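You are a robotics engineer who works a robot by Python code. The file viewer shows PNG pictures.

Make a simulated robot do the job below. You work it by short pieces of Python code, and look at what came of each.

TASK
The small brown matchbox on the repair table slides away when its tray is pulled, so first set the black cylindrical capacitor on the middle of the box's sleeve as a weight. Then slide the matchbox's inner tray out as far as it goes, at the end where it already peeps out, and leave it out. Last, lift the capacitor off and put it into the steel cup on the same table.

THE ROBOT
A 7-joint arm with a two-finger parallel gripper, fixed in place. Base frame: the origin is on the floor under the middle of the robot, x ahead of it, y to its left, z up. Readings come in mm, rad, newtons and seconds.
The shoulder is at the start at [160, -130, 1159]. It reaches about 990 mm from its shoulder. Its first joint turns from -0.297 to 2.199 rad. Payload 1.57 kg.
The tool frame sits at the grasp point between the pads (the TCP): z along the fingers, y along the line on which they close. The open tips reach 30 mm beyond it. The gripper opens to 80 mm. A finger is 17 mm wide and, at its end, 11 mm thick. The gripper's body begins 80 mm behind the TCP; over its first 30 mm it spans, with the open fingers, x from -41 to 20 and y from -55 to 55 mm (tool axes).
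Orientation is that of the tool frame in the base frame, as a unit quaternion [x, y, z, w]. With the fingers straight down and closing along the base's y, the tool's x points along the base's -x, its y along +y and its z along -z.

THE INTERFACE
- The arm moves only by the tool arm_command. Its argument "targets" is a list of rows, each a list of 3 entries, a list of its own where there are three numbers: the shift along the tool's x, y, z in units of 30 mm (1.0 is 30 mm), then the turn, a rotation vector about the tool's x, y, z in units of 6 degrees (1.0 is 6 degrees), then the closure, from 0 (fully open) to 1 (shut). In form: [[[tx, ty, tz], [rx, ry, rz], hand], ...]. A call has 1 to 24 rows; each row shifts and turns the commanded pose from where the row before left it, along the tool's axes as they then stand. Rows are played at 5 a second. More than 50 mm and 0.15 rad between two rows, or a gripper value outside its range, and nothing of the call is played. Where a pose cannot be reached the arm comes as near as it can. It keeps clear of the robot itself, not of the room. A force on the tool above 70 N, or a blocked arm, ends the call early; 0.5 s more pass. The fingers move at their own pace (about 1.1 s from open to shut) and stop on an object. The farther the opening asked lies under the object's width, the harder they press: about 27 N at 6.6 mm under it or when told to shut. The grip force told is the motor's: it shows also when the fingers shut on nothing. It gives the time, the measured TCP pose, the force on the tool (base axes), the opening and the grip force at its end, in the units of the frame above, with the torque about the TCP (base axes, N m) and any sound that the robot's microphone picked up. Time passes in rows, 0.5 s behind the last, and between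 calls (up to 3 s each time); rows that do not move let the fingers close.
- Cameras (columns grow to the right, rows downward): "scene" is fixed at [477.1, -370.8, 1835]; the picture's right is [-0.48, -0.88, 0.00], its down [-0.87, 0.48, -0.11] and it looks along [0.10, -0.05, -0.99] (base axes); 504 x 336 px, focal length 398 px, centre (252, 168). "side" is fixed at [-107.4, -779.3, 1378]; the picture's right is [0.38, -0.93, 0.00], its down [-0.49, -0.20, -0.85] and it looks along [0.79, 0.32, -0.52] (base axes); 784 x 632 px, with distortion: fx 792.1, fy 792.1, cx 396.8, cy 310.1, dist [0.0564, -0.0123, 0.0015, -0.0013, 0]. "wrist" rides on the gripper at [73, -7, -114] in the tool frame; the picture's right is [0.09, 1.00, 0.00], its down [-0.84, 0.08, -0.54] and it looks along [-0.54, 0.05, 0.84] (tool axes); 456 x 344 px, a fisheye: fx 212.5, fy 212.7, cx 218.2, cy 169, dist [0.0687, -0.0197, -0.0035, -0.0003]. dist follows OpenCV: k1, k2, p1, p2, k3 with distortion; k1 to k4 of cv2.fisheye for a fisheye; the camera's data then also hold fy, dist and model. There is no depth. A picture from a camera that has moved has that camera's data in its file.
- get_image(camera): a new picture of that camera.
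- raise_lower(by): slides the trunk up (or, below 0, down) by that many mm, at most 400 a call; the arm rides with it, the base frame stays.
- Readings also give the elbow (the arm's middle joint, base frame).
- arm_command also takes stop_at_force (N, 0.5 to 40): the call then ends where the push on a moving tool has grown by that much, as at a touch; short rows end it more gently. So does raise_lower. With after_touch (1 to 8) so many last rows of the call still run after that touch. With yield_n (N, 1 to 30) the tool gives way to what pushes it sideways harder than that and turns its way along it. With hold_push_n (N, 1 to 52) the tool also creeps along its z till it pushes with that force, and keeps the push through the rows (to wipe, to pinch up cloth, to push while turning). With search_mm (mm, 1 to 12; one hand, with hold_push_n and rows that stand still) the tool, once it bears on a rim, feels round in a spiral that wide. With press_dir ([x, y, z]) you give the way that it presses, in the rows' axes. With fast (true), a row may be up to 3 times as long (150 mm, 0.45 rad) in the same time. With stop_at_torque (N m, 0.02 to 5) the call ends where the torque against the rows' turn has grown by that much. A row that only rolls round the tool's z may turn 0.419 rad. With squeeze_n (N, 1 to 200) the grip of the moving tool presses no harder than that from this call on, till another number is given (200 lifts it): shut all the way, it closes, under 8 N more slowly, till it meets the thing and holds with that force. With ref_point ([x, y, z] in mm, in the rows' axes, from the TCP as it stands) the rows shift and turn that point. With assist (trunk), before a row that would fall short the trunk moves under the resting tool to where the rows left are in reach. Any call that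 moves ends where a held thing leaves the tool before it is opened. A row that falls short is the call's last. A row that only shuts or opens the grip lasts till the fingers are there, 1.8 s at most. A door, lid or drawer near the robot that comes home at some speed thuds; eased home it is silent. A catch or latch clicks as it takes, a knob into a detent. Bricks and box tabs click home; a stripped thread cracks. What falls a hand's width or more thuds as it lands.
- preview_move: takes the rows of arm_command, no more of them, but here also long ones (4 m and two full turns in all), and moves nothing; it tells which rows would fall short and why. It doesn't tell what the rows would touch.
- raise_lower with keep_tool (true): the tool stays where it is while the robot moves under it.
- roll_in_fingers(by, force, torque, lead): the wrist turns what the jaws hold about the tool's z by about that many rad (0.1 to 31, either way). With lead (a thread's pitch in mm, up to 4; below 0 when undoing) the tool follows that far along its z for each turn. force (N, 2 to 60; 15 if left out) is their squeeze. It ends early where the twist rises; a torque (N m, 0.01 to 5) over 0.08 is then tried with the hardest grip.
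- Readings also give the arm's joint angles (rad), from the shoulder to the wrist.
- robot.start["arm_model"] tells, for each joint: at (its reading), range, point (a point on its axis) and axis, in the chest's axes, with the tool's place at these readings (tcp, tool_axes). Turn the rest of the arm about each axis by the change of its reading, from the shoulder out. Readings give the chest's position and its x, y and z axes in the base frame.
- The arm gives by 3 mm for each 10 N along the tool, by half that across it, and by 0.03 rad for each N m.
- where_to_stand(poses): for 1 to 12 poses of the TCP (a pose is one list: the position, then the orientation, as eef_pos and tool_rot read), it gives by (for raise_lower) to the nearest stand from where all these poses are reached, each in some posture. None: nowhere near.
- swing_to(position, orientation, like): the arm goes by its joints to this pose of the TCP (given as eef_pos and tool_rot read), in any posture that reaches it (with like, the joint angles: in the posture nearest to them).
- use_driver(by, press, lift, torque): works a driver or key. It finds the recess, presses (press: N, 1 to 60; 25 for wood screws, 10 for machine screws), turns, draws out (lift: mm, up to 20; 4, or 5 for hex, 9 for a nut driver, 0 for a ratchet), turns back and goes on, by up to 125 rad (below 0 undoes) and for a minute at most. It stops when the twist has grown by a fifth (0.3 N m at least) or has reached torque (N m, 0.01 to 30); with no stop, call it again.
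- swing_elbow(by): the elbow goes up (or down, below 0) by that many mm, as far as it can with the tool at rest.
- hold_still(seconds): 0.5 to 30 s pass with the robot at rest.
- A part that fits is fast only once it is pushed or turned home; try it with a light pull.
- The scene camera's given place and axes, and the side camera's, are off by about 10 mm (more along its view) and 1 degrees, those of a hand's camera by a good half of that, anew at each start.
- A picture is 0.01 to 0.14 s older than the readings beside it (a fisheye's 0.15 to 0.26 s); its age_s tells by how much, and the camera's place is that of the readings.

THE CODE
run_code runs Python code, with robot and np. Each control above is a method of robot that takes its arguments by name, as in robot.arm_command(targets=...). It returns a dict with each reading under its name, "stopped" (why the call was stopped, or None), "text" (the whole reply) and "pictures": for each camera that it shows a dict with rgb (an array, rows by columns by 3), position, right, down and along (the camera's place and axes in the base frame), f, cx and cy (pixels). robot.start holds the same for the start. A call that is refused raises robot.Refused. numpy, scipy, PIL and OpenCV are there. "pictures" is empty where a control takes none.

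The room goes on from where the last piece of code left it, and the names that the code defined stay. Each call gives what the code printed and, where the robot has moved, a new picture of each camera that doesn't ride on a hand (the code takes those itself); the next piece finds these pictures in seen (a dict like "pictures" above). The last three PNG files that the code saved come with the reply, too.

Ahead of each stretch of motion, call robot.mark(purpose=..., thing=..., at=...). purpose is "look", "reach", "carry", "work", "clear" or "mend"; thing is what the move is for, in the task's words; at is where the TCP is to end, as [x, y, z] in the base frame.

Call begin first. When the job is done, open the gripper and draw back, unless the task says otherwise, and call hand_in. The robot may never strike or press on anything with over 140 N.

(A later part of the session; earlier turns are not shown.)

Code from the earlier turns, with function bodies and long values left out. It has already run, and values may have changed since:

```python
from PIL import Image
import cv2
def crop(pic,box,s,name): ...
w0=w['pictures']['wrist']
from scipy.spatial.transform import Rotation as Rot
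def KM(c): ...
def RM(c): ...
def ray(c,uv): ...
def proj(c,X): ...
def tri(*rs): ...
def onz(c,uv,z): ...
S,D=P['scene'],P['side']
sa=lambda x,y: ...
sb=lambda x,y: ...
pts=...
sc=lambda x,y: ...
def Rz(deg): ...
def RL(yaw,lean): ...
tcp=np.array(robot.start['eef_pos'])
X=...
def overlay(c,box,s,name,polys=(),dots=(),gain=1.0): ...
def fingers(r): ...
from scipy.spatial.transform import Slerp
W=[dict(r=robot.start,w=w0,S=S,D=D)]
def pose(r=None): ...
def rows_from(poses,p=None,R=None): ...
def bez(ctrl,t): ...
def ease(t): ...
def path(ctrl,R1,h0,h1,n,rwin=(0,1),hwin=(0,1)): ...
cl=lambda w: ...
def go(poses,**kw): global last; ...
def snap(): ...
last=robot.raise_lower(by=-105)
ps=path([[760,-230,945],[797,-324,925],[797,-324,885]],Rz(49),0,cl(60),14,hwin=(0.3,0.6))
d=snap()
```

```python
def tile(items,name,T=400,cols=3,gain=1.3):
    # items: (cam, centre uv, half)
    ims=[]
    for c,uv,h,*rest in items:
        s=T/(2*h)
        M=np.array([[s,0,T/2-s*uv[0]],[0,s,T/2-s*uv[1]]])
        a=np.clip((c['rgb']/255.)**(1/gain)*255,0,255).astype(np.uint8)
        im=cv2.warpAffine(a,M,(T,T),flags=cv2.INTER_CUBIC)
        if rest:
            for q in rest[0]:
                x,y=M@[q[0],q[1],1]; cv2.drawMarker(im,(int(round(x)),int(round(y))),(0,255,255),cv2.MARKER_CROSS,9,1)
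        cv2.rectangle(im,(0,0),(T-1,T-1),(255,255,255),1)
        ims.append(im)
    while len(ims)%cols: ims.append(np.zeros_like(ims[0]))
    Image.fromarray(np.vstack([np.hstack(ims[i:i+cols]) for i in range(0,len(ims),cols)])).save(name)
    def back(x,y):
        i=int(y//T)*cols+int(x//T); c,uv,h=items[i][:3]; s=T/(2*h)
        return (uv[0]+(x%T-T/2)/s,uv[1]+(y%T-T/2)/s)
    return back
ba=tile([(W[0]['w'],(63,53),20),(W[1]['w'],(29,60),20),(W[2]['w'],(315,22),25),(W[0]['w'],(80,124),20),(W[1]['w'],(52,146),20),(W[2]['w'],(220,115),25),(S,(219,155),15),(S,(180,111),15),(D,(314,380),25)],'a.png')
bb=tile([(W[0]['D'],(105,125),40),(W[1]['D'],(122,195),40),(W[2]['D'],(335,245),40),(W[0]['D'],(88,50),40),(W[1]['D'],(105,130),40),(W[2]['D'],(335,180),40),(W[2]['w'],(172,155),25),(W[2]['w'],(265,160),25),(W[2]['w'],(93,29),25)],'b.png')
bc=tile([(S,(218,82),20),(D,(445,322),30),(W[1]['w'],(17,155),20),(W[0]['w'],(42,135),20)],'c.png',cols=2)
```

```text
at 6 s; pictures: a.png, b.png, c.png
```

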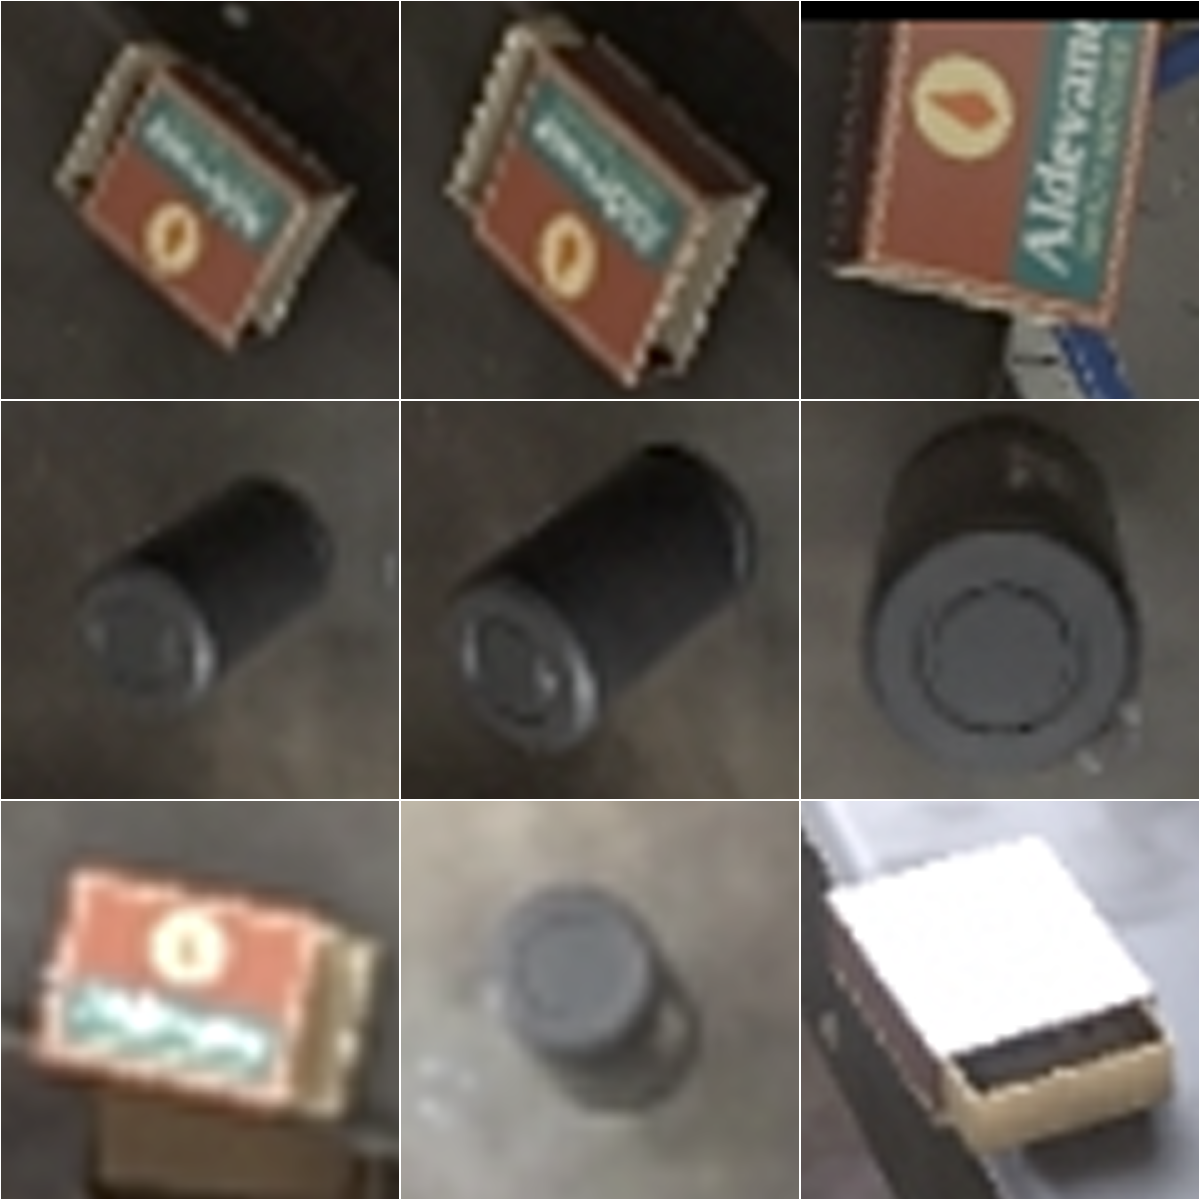

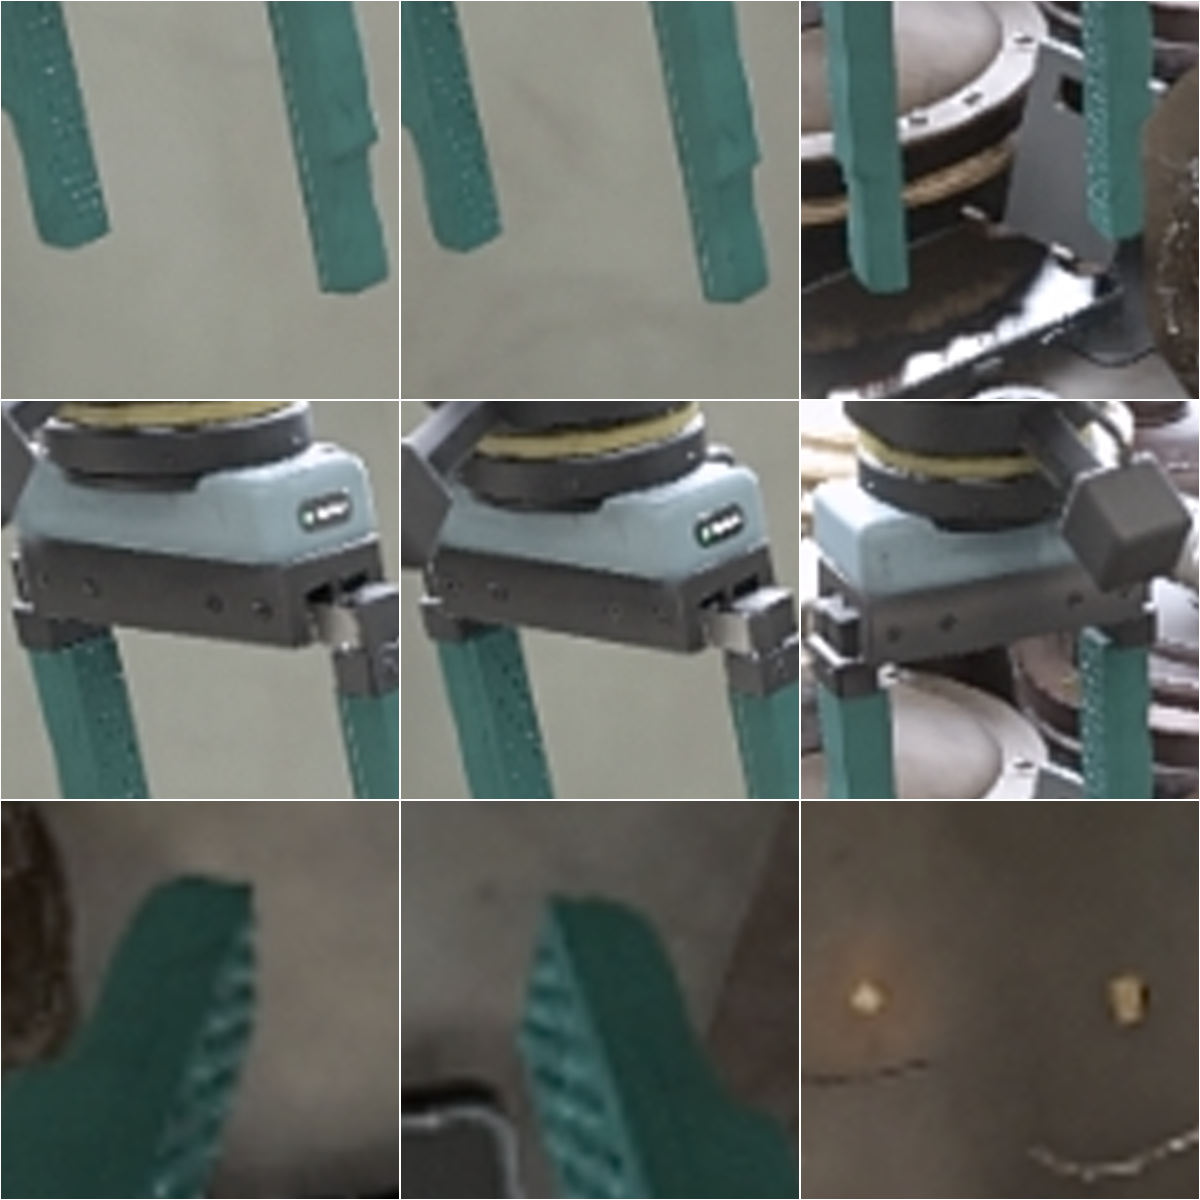

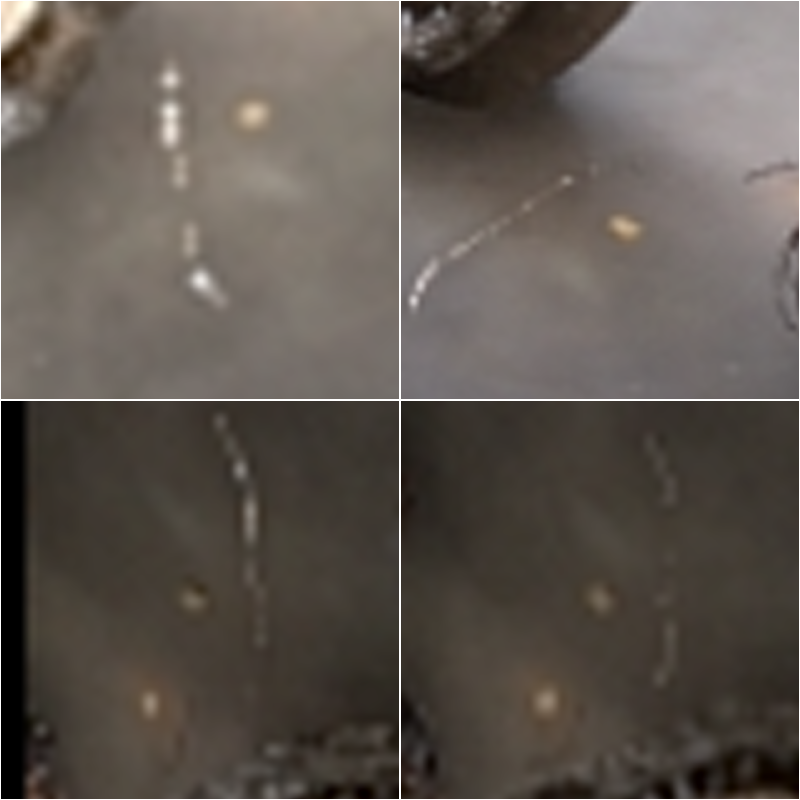

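```python
from scipy.optimize import least_squares
w3=lambda x,y:(x/3-.5,y/3-.5)
w2=lambda x,y:(x/2-.5,y/2-.5)
OBS=[] # (name, view, uv, sigma)
def add(name,sig=0.5,**kw):
    for v,uv in kw.items(): OBS.append((name,v,np.array(uv,float),sig))
add('logo',0.3,w0=ba(173,239),w1=ba(566,255),w2=ba(963,106),S=ba(189,946))
add('cap',0.4,w0=ba(138,640),w1=ba(513,670),w2=ba(999,658),S=ba(570,962),D=sb(477,127))
add('c1',0.6,w0=ba(232,354),w1=ba(632,390),w2=ba(864,272),S=ba(80,868),D=ba(1035,836))
add('c2',0.6,w0=ba(311,204),w1=ba(706,210),w2=ba(1114,328),S=ba(34,1056),D=ba(827,894))
add('c3',0.6,w0=ba(160,66),w1=ba(541,58),S=ba(288,1110),D=ba(935,1058))
add('c4',0.6,w0=ba(80,217),w1=ba(474,232),S=ba(326,920),D=ba(1156,992))
add('t3',0.8,w0=ba(128,40),w1=ba(514,22),S=ba(340,1118),D=ba(975,1100))
add('t4',0.8,w0=ba(56,182),w1=ba(446,192),S=ba(378,942),D=ba(1172,1040))
add('chip',0.4,w0=bc(599,599),w1=bc(192,599),w2=bb(1128,999),S=bc(253,115),D=bc(624,227))
add('chip2',0.4,w0=bc(546,702),w1=bc(150,703),w2=bb(867,998))
for k in ('pap1','pap2','pap4'): add(k,1.0,S=pts[k][0],D=pts[k][1])
add('pap1',0.8,w0=sc(72,292))
add('cup',0.7,S=(340+374/9-.5,80+348/9-.5),D=(570+441/7-.5,450+341/7-.5))
# tool-fixed observations: (function of tool params & width, snap idx, cam, uv, sigma)
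TOBS=[]
scr=lambda i:(lambda t,w:[t[0],[-t[1],-t[2],t[2],t[1]][i],t[3]])
tipc=lambda sx,sy:(lambda t,w:[sx*t[4],sy*(w/2+t[6]),t[5]])
for i,uv in enumerate([(349,822),(488,843),(841,857),(965,849)]): TOBS.append((scr(i),2,'w',w3(*uv),0.5))
for k,l in ((0,[(262,608),(213,602),(92,586),(49,580)]),(1,[(663,614),(615,607),(499,591),(454,585)]),(2,[None,(1074,598),(947,623),(894,633)])):
    for i,uv in enumerate(l):
        if uv: TOBS.append((scr(i),k,'D',bb(*uv),0.5))
TOBS+= [(tipc(1,-1),2,'w',bb(253,880),0.6),(tipc(1,1),2,'w',bb(548,897),0.6),(tipc(-1,1),2,'w',bb(521,1020),1.5),(tipc(-1,-1),2,'w',bb(257,1000),2.),
 (tipc(1,-1),0,'w',w2(337,281),0.8),(tipc(1,1),0,'w',w2(539,296),0.8),
 (tipc(-1,1),0,'D',bb(110,232),0.6),(tipc(1,-1),0,'D',bb(320,291),0.6),(tipc(-1,1),1,'D',bb(502,233),0.6),(tipc(1,-1),1,'D',bb(705,300),0.6),(tipc(1,1),2,'D',bb(908,289),0.6)]
def mount(i):
    p,R=pose(W[i]['r']);c=W[i]['w']
    return R.inv().apply(c['position']-p),R.inv()*Rot.from_matrix(RM(c))
for i in range(3): print(mount(i)[0],mount(i)[1].as_rotvec())
def adj(c,d):
    c=dict(c);M=RM(c);c['position']=np.array(c['position'])+M@d[:3]
    M=Rot.from_matrix(M).as_matrix()@Rot.from_rotvec(np.radians(d[3:])).as_matrix(); c['right'],c['down'],c['along']=M.T; return c
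EXTRA=[]
def solve(verbose=True):
    global X,CAL,TP,PV
    names=sorted({o[0] for o in OBS}); nv=len(W)
    def cam0(v): return S if v=='S' else D if v=='D' else W[int(v[1:])]['w']
    X0=[tri(*[ray(cam0(o[1]),o[2]) for o in OBS if o[0]==n])[0] for n in names]
    t0=np.array([20,38,22,-88,7.5,30,0]);ts=np.array([2,10,10,10,1.5,0.7,0.7])
    x0=np.concatenate([np.zeros(18),t0,np.zeros(6*nv),np.ravel(X0)])
    def f(x,rep=False):
        cs={'S':adj(S,x[:6]),'D':adj(D,x[6:12])};t=x[18:25];pv=x[25:25+6*nv].reshape(-1,6)
        for i in range(nv): cs['w%d'%i]=adj(W[i]['w'],x[12:18]+pv[i])
        Xs=dict(zip(names,x[25+6*nv:].reshape(-1,3)));r=[]
        for n,v,uv,s in OBS:
            e=proj(cs[v],Xs[n])[0]-uv;r+=list(e/s)
            if rep and np.abs(e/s).max()>2: print(n,v,e)
        for fn,k,cn,uv,s in TOBS:
            p,R=pose(W[k]['r']);e=proj(cs[cn] if cn!='w' else adj(W[k]['w'],x[12:18]),p+R.apply(fn(t,W[k]['r']['width'])))[0]-uv;r+=list(e/s)
            if rep and np.abs(e/s).max()>2: print('tool',k,cn,fn(t,W[k]['r']['width']),e)
        r+=list(x[:6]/[7,7,12,.7,.7,.7])+list(x[6:12]/[7,7,12,.7,.7,.7])+list(x[12:18]/[4,4,6,.4,.4,.4])+list((t-t0)/ts)+list((pv/[.5,.5,.5,.08,.08,.08]).ravel())
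        for n in ('c1','c2','c3','c4'): r.append((Xs[n][2]-Xs['logo'][2])/0.3)
        for n in ('pap1','pap2','pap4'): r.append((Xs[n][2]-Xs['chip'][2]+.5)/1)
        for g in EXTRA: r+=list(np.atleast_1d(g(Xs)))
        return np.array(r)
    o=least_squares(f,x0,loss='soft_l1',f_scale=2);x=o.x;f(x,True)
    sd=np.sqrt(np.diag(np.linalg.inv(o.jac.T@o.jac)))
    CAL={'S':x[:6],'D':x[6:12],'w':x[12:18]};TP=x[18:25];PV=x[25:25+6*nv].reshape(-1,6);X=dict(zip(names,x[25+6*nv:].reshape(-1,3)))
    print('cost',o.cost,len(o.fun),CAL,TP)
    for n,s in zip(names,sd[25+6*nv:].reshape(-1,3)): print(n,X[n].round(1),s.round(1))
solve()
```

```text
[  73.5   -7.  -114.9] [-0.462 -0.422  1.434]
[  72.5     -8.226 -112.984] [-0.464 -0.422  1.435]
[  74.359   -7.528 -114.271] [-0.463 -0.422  1.436]
tool 1 D [np.float64(18.709385797685112), np.float64(-33.24935731572615), np.float64(-89.0231123283036)] [-0.661  1.181]
tool 1 D [np.float64(18.709385797685112), np.float64(-18.289892323121123), np.float64(-89.0231123283036)] [-0.502  1.032]
cost 31.977542535718012 206 {'S': array([ 0.435,  4.711, -6.473, -0.613,  0.488, -0.254]), 'D': array([ 8.04 , -4.418, -2.318,  0.024, -0.117, -0.323]), 'w': array([ 1.543, -1.644, -7.481,  0.024, -0.379, -0.089])} [ 18.709  33.249  18.29  -89.023   7.291  30.11    0.511]
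c1 [ 670.5 -356.3  765.1] [0.9 0.8 1.1]
c2 [ 641.5 -332.2  765.1] [0.9 0.8 1.1]
c3 [ 608.6 -370.5  765. ] [1.1 0.9 1.1]
c4 [ 637.5 -395.4  765.1] [1.  0.9 1.1]
cap [ 791.3 -328.5  805.8] [0.7 0.7 1.1]
chip [ 835.2 -486.   752.5] [1.  0.9 1.3]
chip2 [ 867.4 -521.6  751.1] [1.5 1.8 2.4]
cup [ 511.7 -785.6  817.9] [3.  1.3 3. ]
logo [ 645.5 -369.   765.1] [0.8 0.7 1.1]
pap1 [ 631.4 -484.   752.2] [1.7 1.4 1.5]
pap2 [ 747.1 -548.6  752.3] [2.3 1.6 1.6]
pap4 [ 581.7 -569.5  752.3] [2.1 1.4 1.6]
t3 [ 602.1 -380.2  763.2] [1.2 1.1 1.5]
t4 [ 628.9 -402.9  763.6] [1.3 1.1 1.5]
at 6 s; pictures: none, as the robot has not moved
```

```python
g=np.array([791.3,-328.5,806])
robot.mark(purpose='reach',thing='black cylindrical capacitor',at=list(g))
ps=path([g+[0,0,55],g+[0,0,30],g],Rz(49.5),cl(60),cl(60),7)
ps+=[(g,Rz(49.5),cl(60)),(g,Rz(49.5),1.0)]
go(ps,squeeze_n=18); d=snap()
overlay(d['w'],(0,0,456,344),3,'c.png',gain=1.5)
```

```text
time: 9.0
eef_pos: [789.8, -329.5, 805.0]
tool_rot: [-0.416, 0.91, 0.0, 0.002]
force: [-0.1, 0.2, -0.2]
mean force: [-0.09, -0.1, 0.11]
wrist_torque: [0.01, -0.01, 0.01]
width: 33.8
grasp_force: 15.5
joint angles: [0.429, 1.03, 0.22, 1.257, -0.241, 0.878, -1.018]
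elbow: [494.6, -274.7, 1229.3]
joints allow a turn about the tool's z of: [4.712, -2.269]
trunk travel left (down, up): [-629.0, 161.0]
chest position: [160.8, 0.7, 1054.7]
chest axes: [[1.0, 0.0, -0.0007], [0.0, 1.0, 0.0001], [0.0007, -0.0001, 1.0]]
snap 3
at 9 s; pictures: scene, side, c.png
```

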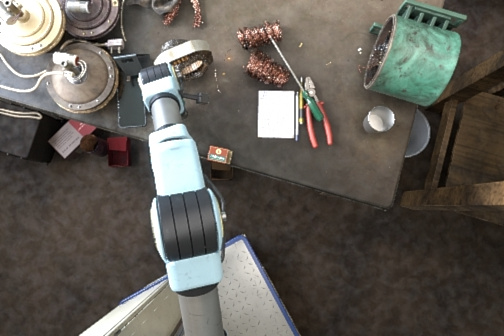

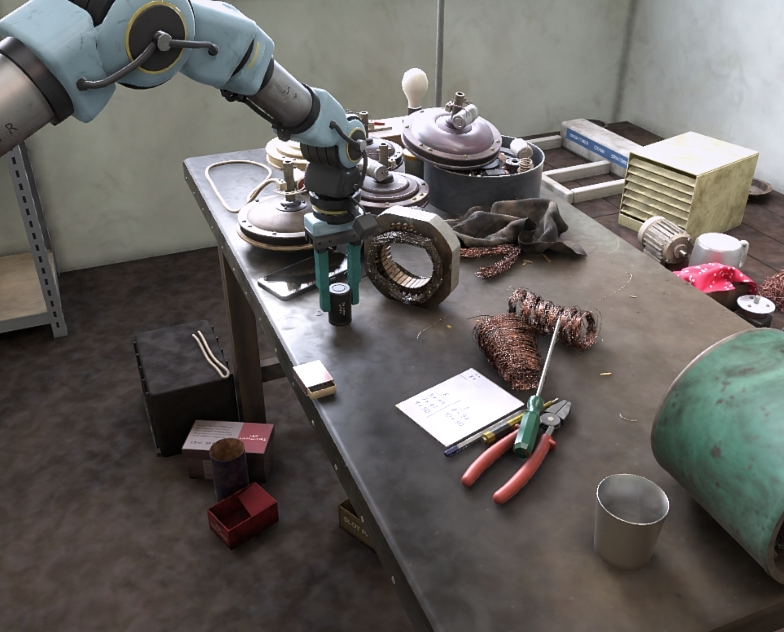

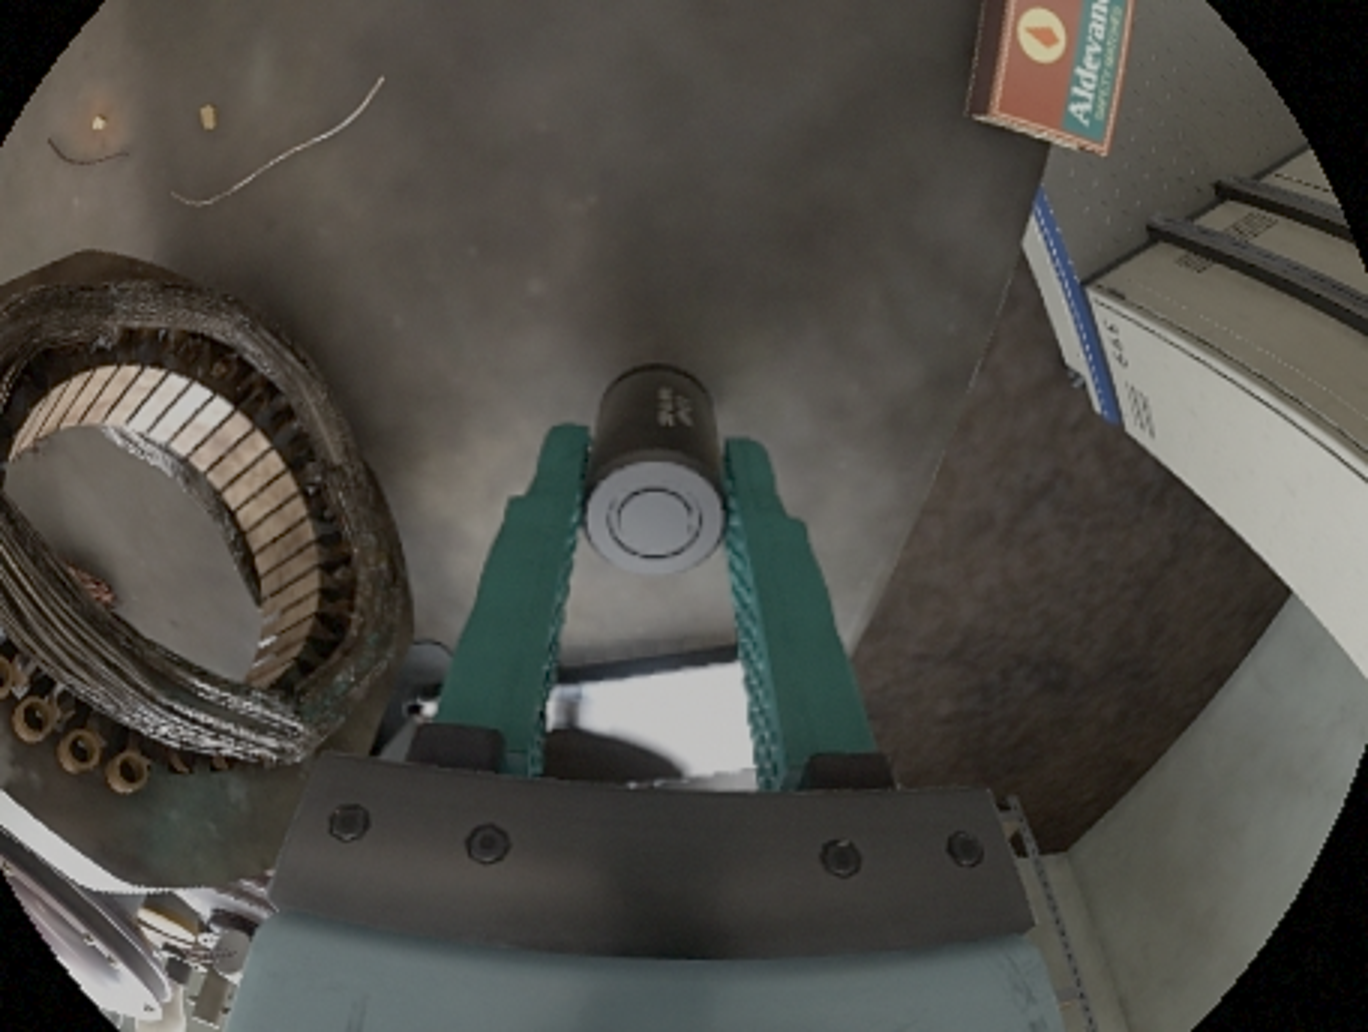

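```python
ba=tile([(W[3]['w'],(350,28),30),(W[3]['w'],(51,40),25),(W[3]['w'],(218,160),40),(W[3]['D'],(339,300),30),(W[0]['D'],(339,300),30),(W[3]['D'],(339,235),30)],'a.png')
```

```text
at 9 s; pictures: a.png
```

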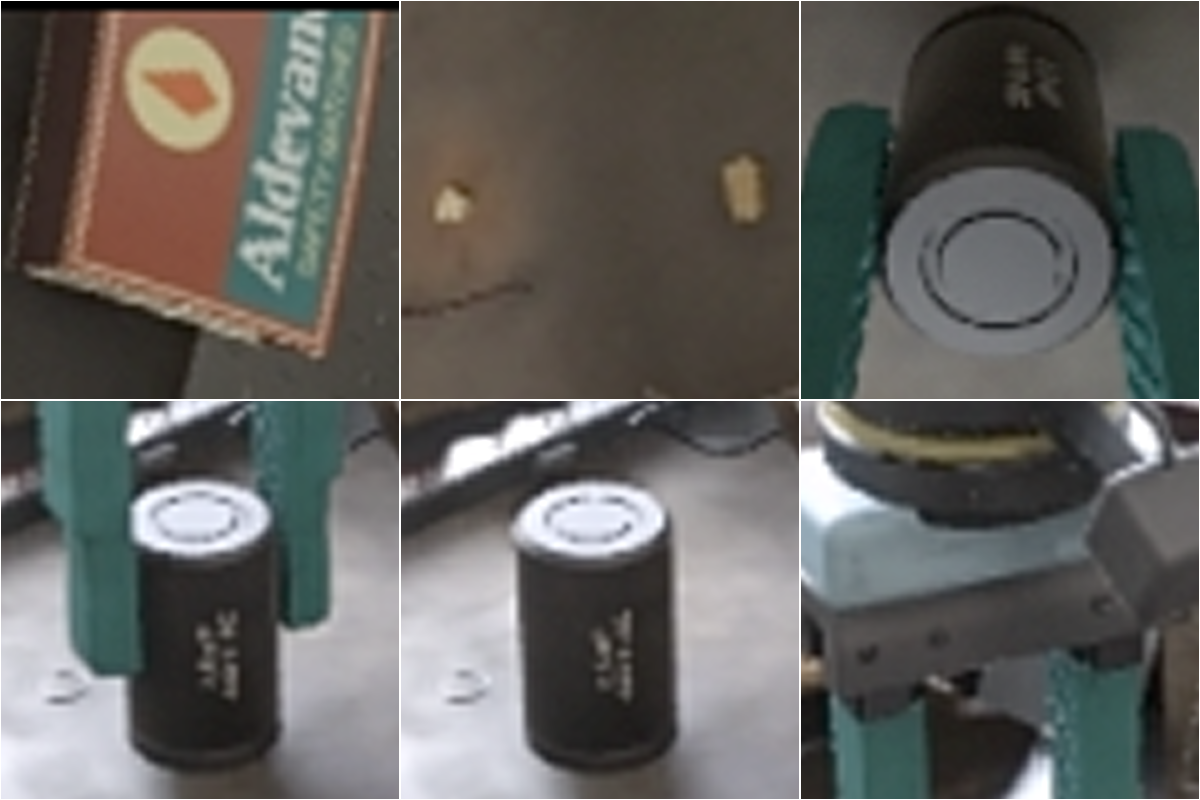

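```python
add('logo',0.3,w3=ba(179,88));add('c1',0.6,w3=ba(61,268));add('c2',0.6,w3=ba(325,360));add('chip',0.5,w3=ba(744,188));add('chip2',0.5,w3=ba(453,202))
add('capH',0.4,w3=ba(998,270),D=ba(197,516))
for i,uv in ((1,(1100,606)),(2,(937,638)),(3,(866,653))): TOBS.append((scr(i),3,'D',ba(*uv),0.5))
TOBS+=[(tipc(1,-1),3,'w',ba(892,105),0.7),(tipc(1,1),3,'w',ba(1115,127),0.7),(tipc(1,1),3,'D',ba(143,671),0.6)]
EXTRA.append(lambda Xs:(Xs['cap'][2]-Xs['capH'][2])/0.2)
solve()
def boxinfo():
    c=np.mean([X[k] for k in ('c1','c2','c3','c4')],0)
    u=(X['c3']+X['c4']-X['c1']-X['c2'])/2;v=(X['c2']+X['c3']-X['c1']-X['c4'])/2
    print('centre',c,'L',np.linalg.norm(u),'Wd',np.linalg.norm(v),'yaw',np.degrees(np.arctan2(-u[1],-u[0])),np.degrees(np.arctan2(v[1],v[0]))-90)
    return c
bc_=boxinfo()
p,R=pose();print(R.inv().apply(X['capH']-p),mount(3)[0],PV)
```

```text
tool 1 D [np.float64(18.909543732942772), np.float64(-33.41359248384827), np.float64(-89.01999302430893)] [-0.52   1.175]
tool 1 D [np.float64(18.909543732942772), np.float64(-18.372606822254163), np.float64(-89.01999302430893)] [-0.416  1.031]
tool 2 w [np.float64(7.188139972563637), np.float64(-31.336768069862615), np.float64(30.11025159981721)] [0.539 1.204]
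cost 44.306674420636824 239 {'S': array([ 0.446,  5.084, -6.793, -0.626,  0.464, -0.222]), 'D': array([ 7.705, -4.47 , -2.724, -0.018, -0.122, -0.236]), 'w': array([ 1.474, -2.062, -7.849, -0.033, -0.277, -0.045])} [ 18.91   33.414  18.373 -89.02    7.188  30.11    0.587]
c1 [ 670.1 -356.   764.4] [0.7 0.6 1. ]
c2 [ 641.4 -331.3  764.5] [0.7 0.6 1. ]
c3 [ 608.3 -369.9  764.4] [1.  0.9 1. ]
c4 [ 637.3 -394.8  764.4] [0.9 0.9 1. ]
cap [ 791.2 -327.9  805.2] [0.6 0.6 1. ]
capH [ 791.4 -328.8  805.3] [0.7 0.7 1. ]
chip [ 835.4 -485.6  751.5] [0.8 0.8 1.2]
chip2 [ 867.5 -521.   750.2] [1.4 1.6 2.1]
cup [ 511.2 -785.4  816.9] [2.9 1.1 3. ]
logo [ 645.3 -368.3  764.5] [0.7 0.6 1. ]
pap1 [ 631.3 -483.5  751.1] [1.6 1.3 1.4]
pap2 [ 746.9 -548.2  751.2] [2.3 1.5 1.5]
pap4 [ 581.5 -568.9  751.2] [2.1 1.4 1.5]
t3 [ 601.9 -379.6  762.5] [1.1 1.1 1.5]
t4 [ 628.7 -402.2  762.8] [1.2 1.1 1.5]
centre [ 639.287 -362.994  764.435] L 50.77806242541869 Wd 38.097082954099974 yaw 49.602642946314056 49.28975673715382
[-1.599 -0.703 -0.256] [  72.739   -7.948 -115.052] [[ 0.138  0.007 -0.005  0.003  0.024 -0.   ]
 [ 0.128 -0.098 -0.356  0.015 -0.035 -0.002]
 [-0.055 -0.223  1.107 -0.035 -0.021 -0.007]
 [-0.06  -0.601 -0.223  0.041  0.006  0.001]]
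at 9 s; pictures: none, as the robot has not moved
```

```python
t=np.array([638.3,-364.0,819.5])
robot.mark(purpose='carry',thing='black cylindrical capacitor',at=list(t))
p,R=pose()
ps=path([p+[0,0,75],t+[0,0,75],t+[0,0,10]],Rz(49.4),1,1,12)
go(ps); d=snap()
def WC(i=-1): return adj(W[i]['w'],CAL['w'])
sq=lambda:[X[k] for k in ('c1','c2','c3','c4')]
overlay(WC(),(130,70,310,220),7,'c.png',polys=[sq()],dots=[X['t3'],X['t4']],gain=1.3)
overlay(adj(d['D'],CAL['D']),(270,300,360,410),8,'b.png',polys=[sq()])
```

```text
time: 11.9
eef_pos: [639.0, -364.2, 831.7]
tool_rot: [-0.42, 0.908, 0.003, 0.0]
force: [-0.2, -0.5, -1.1]
wrist_torque: [0.02, 0.02, 0.0]
width: 33.8
grasp_force: 16.0
joint angles: [0.623, 0.745, 0.225, 1.803, -0.255, 0.627, -1.114]
elbow: [411.2, -297.3, 1327.6]
joints allow a turn about the tool's z of: [5.061, -2.618]
trunk travel left (down, up): [-629.0, 161.0]
chest position: [160.6, 0.6, 1054.7]
chest axes: [[1.0, -0.0001, -0.0006], [0.0001, 1.0, 0.0002], [0.0006, -0.0002, 1.0]]
snap 4
at 12 s; pictures: scene, side, c.png, b.png
```

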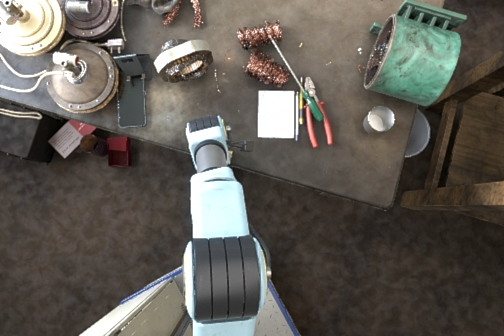

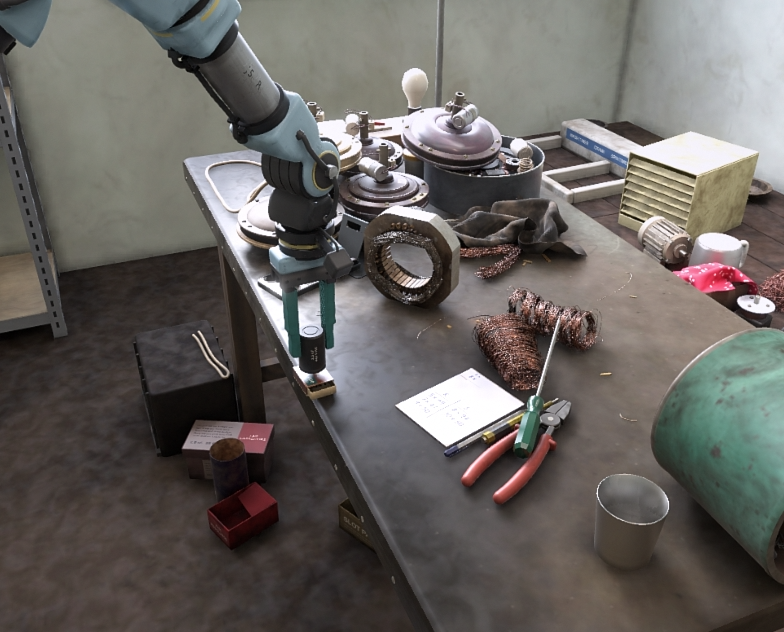

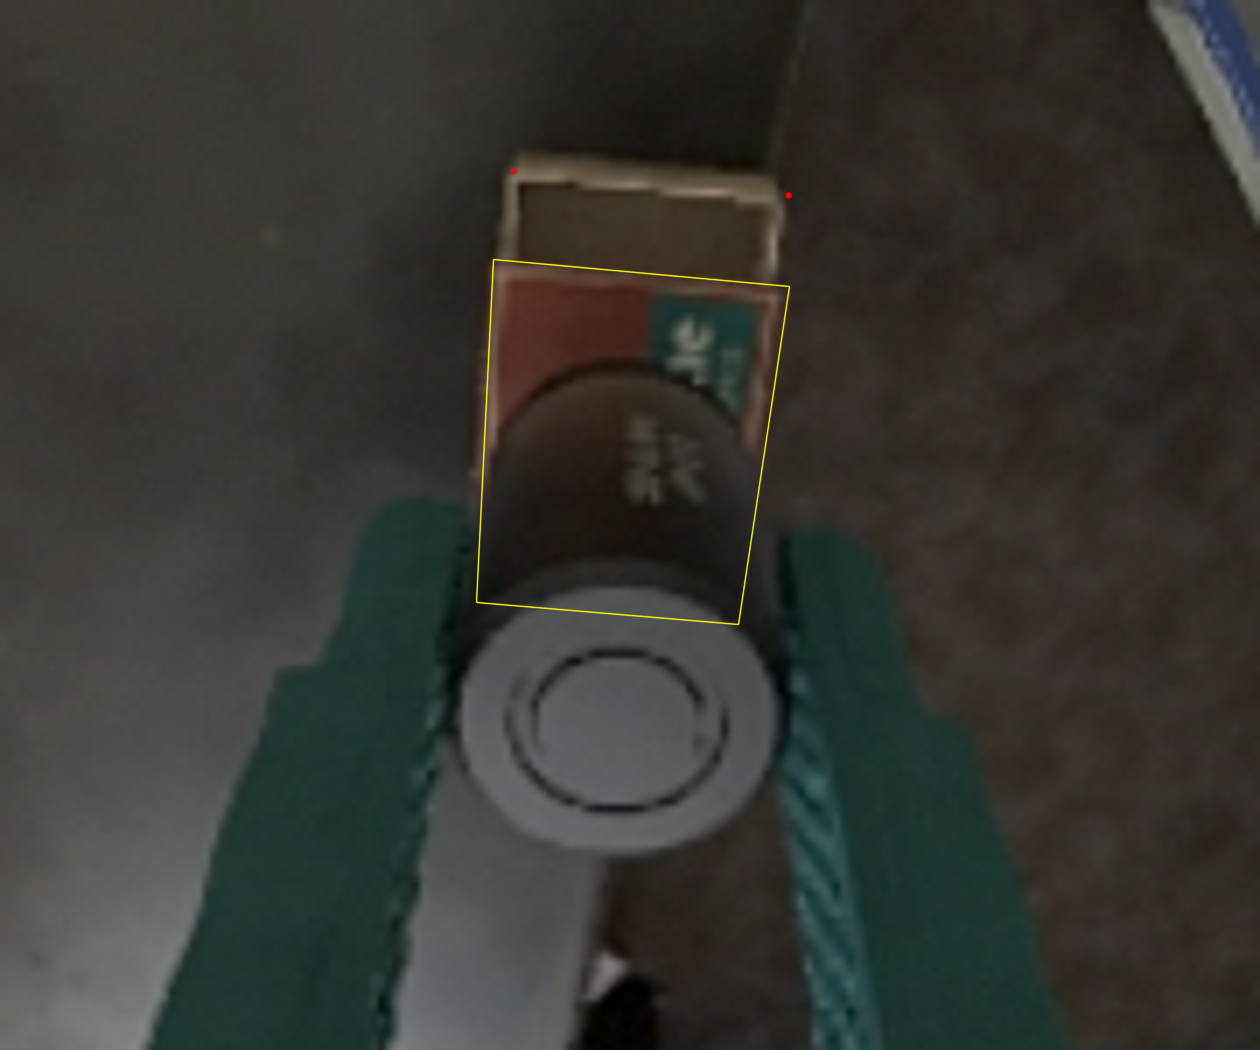

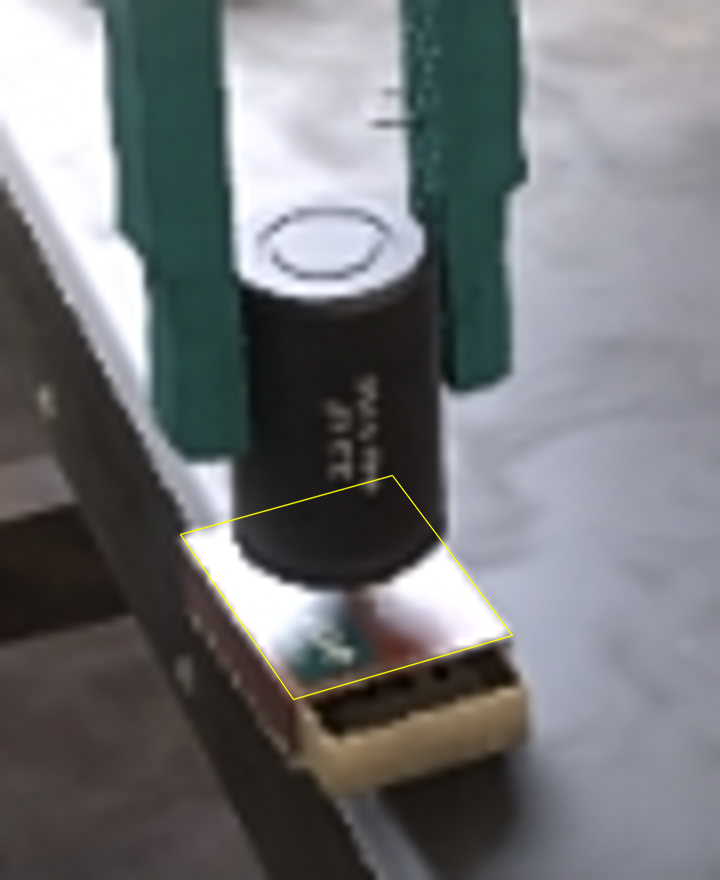

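```python
o7=lambda x,y:(130+x/7-.5,70+y/7-.5)
add('c4',0.5,w4=o7(492,260));add('c3',0.5,w4=o7(785,286));add('t4',0.5,w4=o7(506,172));add('t3',0.5,w4=o7(784,194))
p,R=pose()
t=np.array([638.8,-364.3,819.5])
ps=[([t[0],t[1],z],Rz(49.5),1) for z in (827.5,824,822,820.7,819.5,818.3,817.1,816)]
go(ps,stop_at_force=2.0); d=snap()
overlay(WC(),(130,70,310,220),7,'c.png',polys=[sq()],dots=[X['t3'],X['t4']],gain=1.3)
overlay(adj(d['D'],CAL['D']),(270,300,360,410),8,'b.png',polys=[sq()])
```

```text
time: 13.6
eef_pos: [638.5, -364.5, 819.6]
tool_rot: [-0.419, 0.908, -0.003, -0.002]
force: [0.4, -0.1, -0.5]
wrist_torque: [0.0, 0.0, 0.0]
width: 33.8
grasp_force: 15.2
joint angles: [0.609, 0.759, 0.209, 1.81, -0.269, 0.597, -1.098]
elbow: [413.1, -294.7, 1319.0]
joints allow a turn about the tool's z of: [5.061, -2.618]
trunk travel left (down, up): [-630.0, 160.0]
chest position: [160.6, 0.6, 1054.7]
chest axes: [[1.0, 0.0, -0.0006], [0.0, 1.0, 0.0002], [0.0006, -0.0002, 1.0]]
stopped in row 6: the force on the tool changed by as much as was asked; the commanded pose now lies on the row's line, as far along as the tool got
snap 5
at 14 s; pictures: scene, side, c.png, b.png
```

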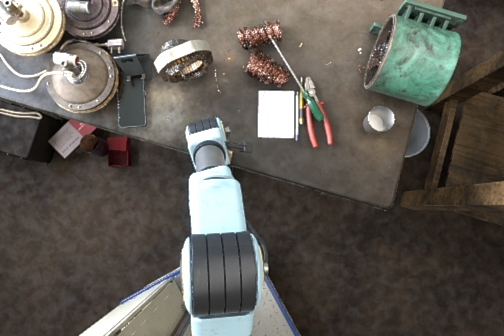

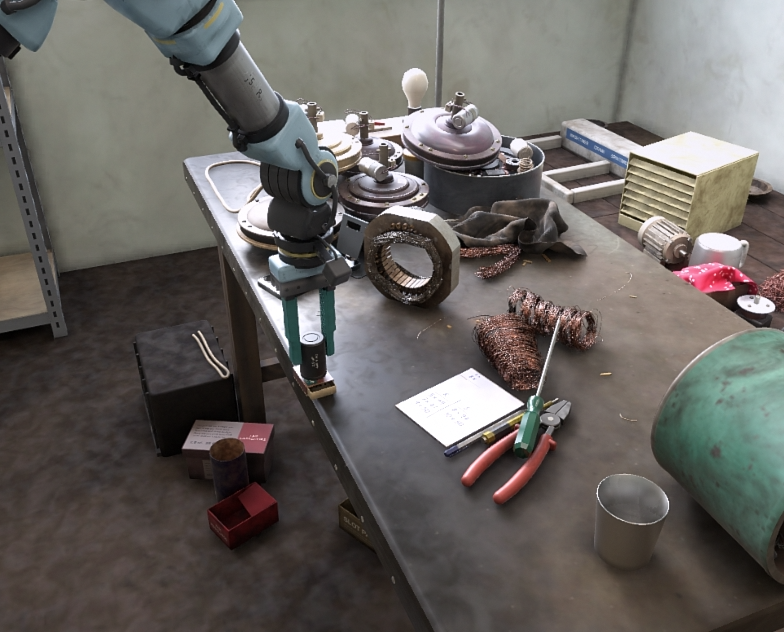

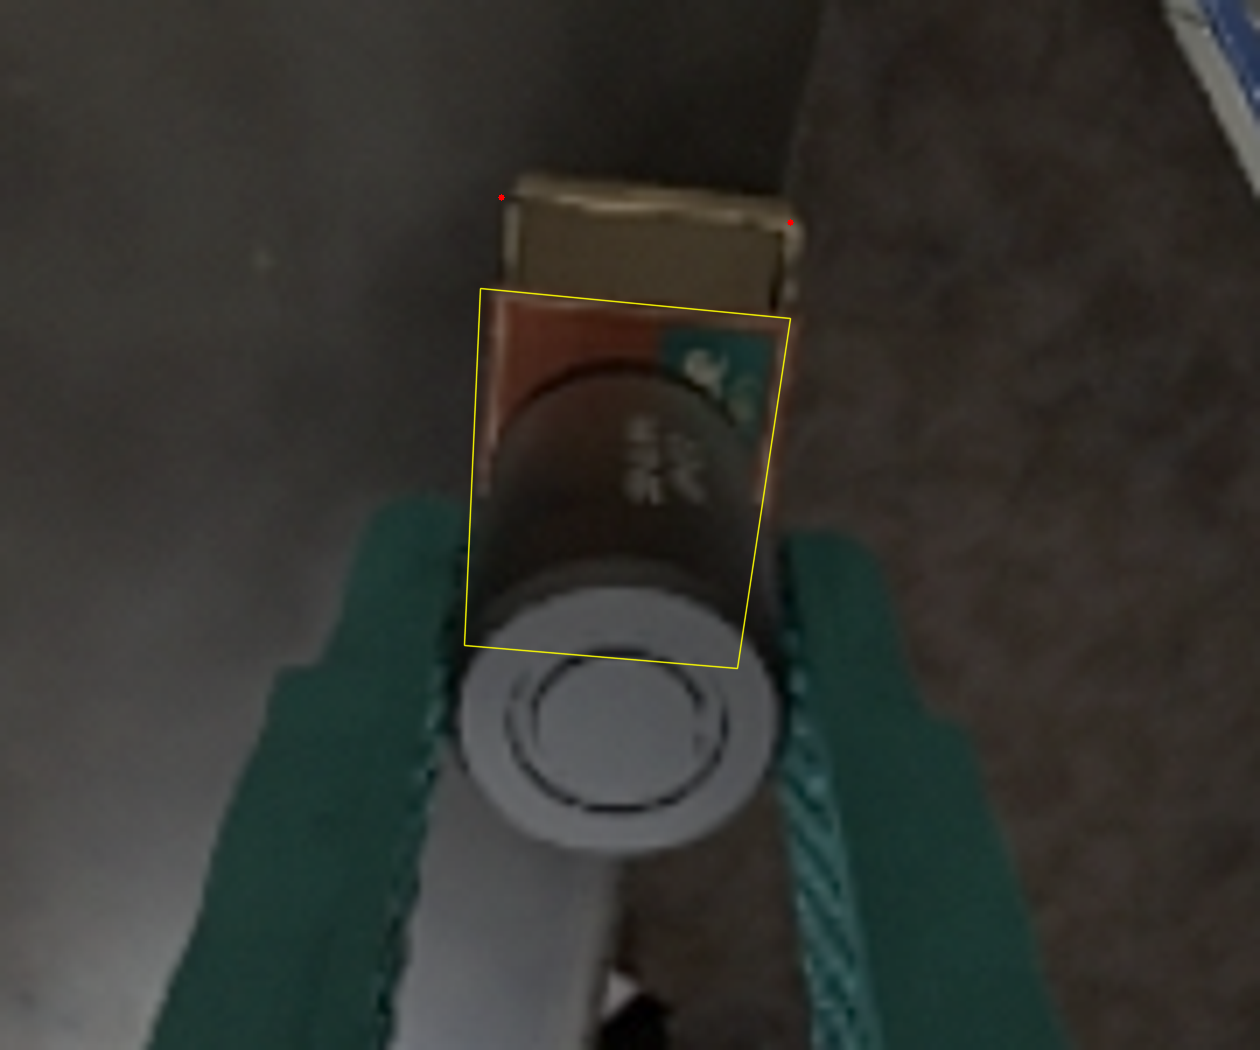

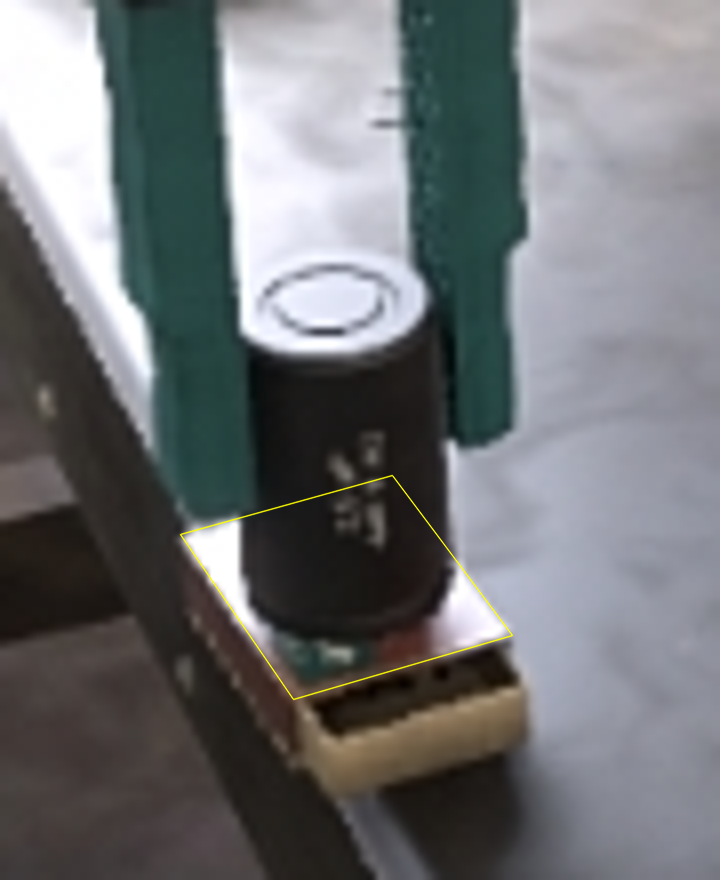

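```python
add('c4',0.5,w5=o7(491,286));add('c3',0.5,w5=o7(803,314));add('t4',0.5,w5=o7(505,194));add('t3',0.5,w5=o7(803,218))
solve(); C=boxinfo()
yaw=49.5
u=-np.array([np.cos(np.radians(yaw)),np.sin(np.radians(yaw)),0]); v=np.array([u[1],-u[0],0])
print(u,v,[((X[k]-C)@u,(X[k]-C)@v) for k in ('c3','c4','t3','t4')])
G=C+36.0*u; G[2]=783.5
p,R=pose()
robot.mark(purpose='clear',thing='black cylindrical capacitor',at=list(p))
go([(p,R,cl(56))])
robot.mark(purpose='reach',thing="matchbox's inner tray",at=list(G))
p,R=pose()
ps=path([p+22*u,G+[0,0,28],G],Rz(yaw),cl(56),cl(56),8)
go(ps); d=snap()
overlay(WC(),(130,90,310,240),7,'c.png',polys=[sq()]+fingers(last)[::2],dots=[X['t3'],X['t4']],gain=1.3)
overlay(adj(d['D'],CAL['D']),(270,310,360,420),8,'b.png',polys=[sq()])
```

```text
tool 1 D [np.float64(18.944125667302878), np.float64(-33.42119256589299), np.float64(-89.05321424011998)] [-0.51   1.176]
tool 1 D [np.float64(18.944125667302878), np.float64(-18.376069103265454), np.float64(-89.05321424011998)] [-0.411  1.031]
tool 2 w [np.float64(7.223289466175857), np.float64(-31.344591469735935), np.float64(30.11421962017277)] [0.555 1.226]
cost 47.416093202852494 267 {'S': array([ 0.575,  5.214, -7.112, -0.629,  0.465, -0.2  ]), 'D': array([ 7.127, -4.381, -3.087, -0.017, -0.091, -0.226]), 'w': array([ 1.505, -2.073, -7.916, -0.026, -0.292, -0.028])} [ 18.944  33.421  18.376 -89.053   7.223  30.114   0.595]
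c1 [ 670.  -356.1  764.5] [0.6 0.6 1. ]
c2 [ 641.2 -331.3  764.5] [0.7 0.6 1. ]
c3 [ 607.9 -369.9  764.5] [0.6 0.6 1. ]
c4 [ 636.9 -394.7  764.5] [0.6 0.6 1. ]
cap [ 791.1 -328.   805.3] [0.6 0.6 1. ]
capH [ 791.3 -328.8  805.3] [0.7 0.6 1. ]
chip [ 835.2 -485.7  751.5] [0.7 0.7 1.2]
chip2 [ 867.3 -521.2  750.3] [1.3 1.5 2.1]
cup [ 510.8 -785.4  817. ] [2.8 1.1 3. ]
logo [ 645.1 -368.3  764.5] [0.6 0.6 1. ]
pap1 [ 631.1 -483.5  751.2] [1.5 1.3 1.4]
pap2 [ 746.7 -548.3  751.2] [2.2 1.5 1.5]
pap4 [ 581.2 -569.   751.2] [2.  1.4 1.5]
t3 [ 601.4 -379.7  762.6] [0.6 0.6 1.4]
t4 [ 628.9 -402.5  762.7] [0.7 0.6 1.4]
centre [ 638.996 -362.995  764.492] L 50.889166183486836 Wd 38.06589701401299 yaw 49.330458238304544 49.441671156330926
[-0.649 -0.76  -0.   ] [-0.76   0.649  0.   ] [(np.float64(25.47270720044481), np.float64(19.16258474499243)), (np.float64(25.41623181678364), np.float64(-19.012000781792786)), (np.float64(37.09633971798112), np.float64(17.702703519699778)), (np.float64(36.6292342486655), np.float64(-17.9576324885011))]
time: 14.3
eef_pos: [638.9, -364.7, 819.8]
tool_rot: [-0.419, 0.908, -0.003, -0.002]
force: [0.5, -0.2, 0.1]
mean force: [-0.02, -0.1, 0.09]
wrist_torque: [-0.04, -0.07, 0.0]
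width: 56.2
grasp_force: 0.1
joint angles: [0.609, 0.761, 0.209, 1.808, -0.269, 0.599, -1.098]
elbow: [413.1, -294.7, 1319.0]
joints allow a turn about the tool's z of: [5.061, -2.618]
trunk travel left (down, up): [-630.0, 160.0]
chest position: [160.6, 0.6, 1054.7]
chest axes: [[1.0, 0.0, -0.0006], [0.0, 1.0, 0.0002], [0.0006, -0.0002, 1.0]]
time: 16.4
eef_pos: [615.7, -390.6, 783.8]
tool_rot: [-0.42, 0.908, 0.001, 0.001]
force: [0.2, 0.5, 0.3]
wrist_torque: [0.0, 0.01, -0.01]
width: 56.2
grasp_force: 0.1
joint angles: [0.67, 0.82, 0.199, 1.831, -0.29, 0.517, -1.147]
elbow: [415.9, -322.5, 1301.7]
joints allow a turn about the tool's z of: [5.236, -2.443]
trunk travel left (down, up): [-630.0, 160.0]
chest position: [160.6, 0.5, 1054.7]
chest axes: [[1.0, 0.0, -0.0005], [0.0, 1.0, 0.0002], [0.0005, -0.0002, 1.0]]
snap 6
at 16 s; pictures: scene, side, c.png, b.png
```

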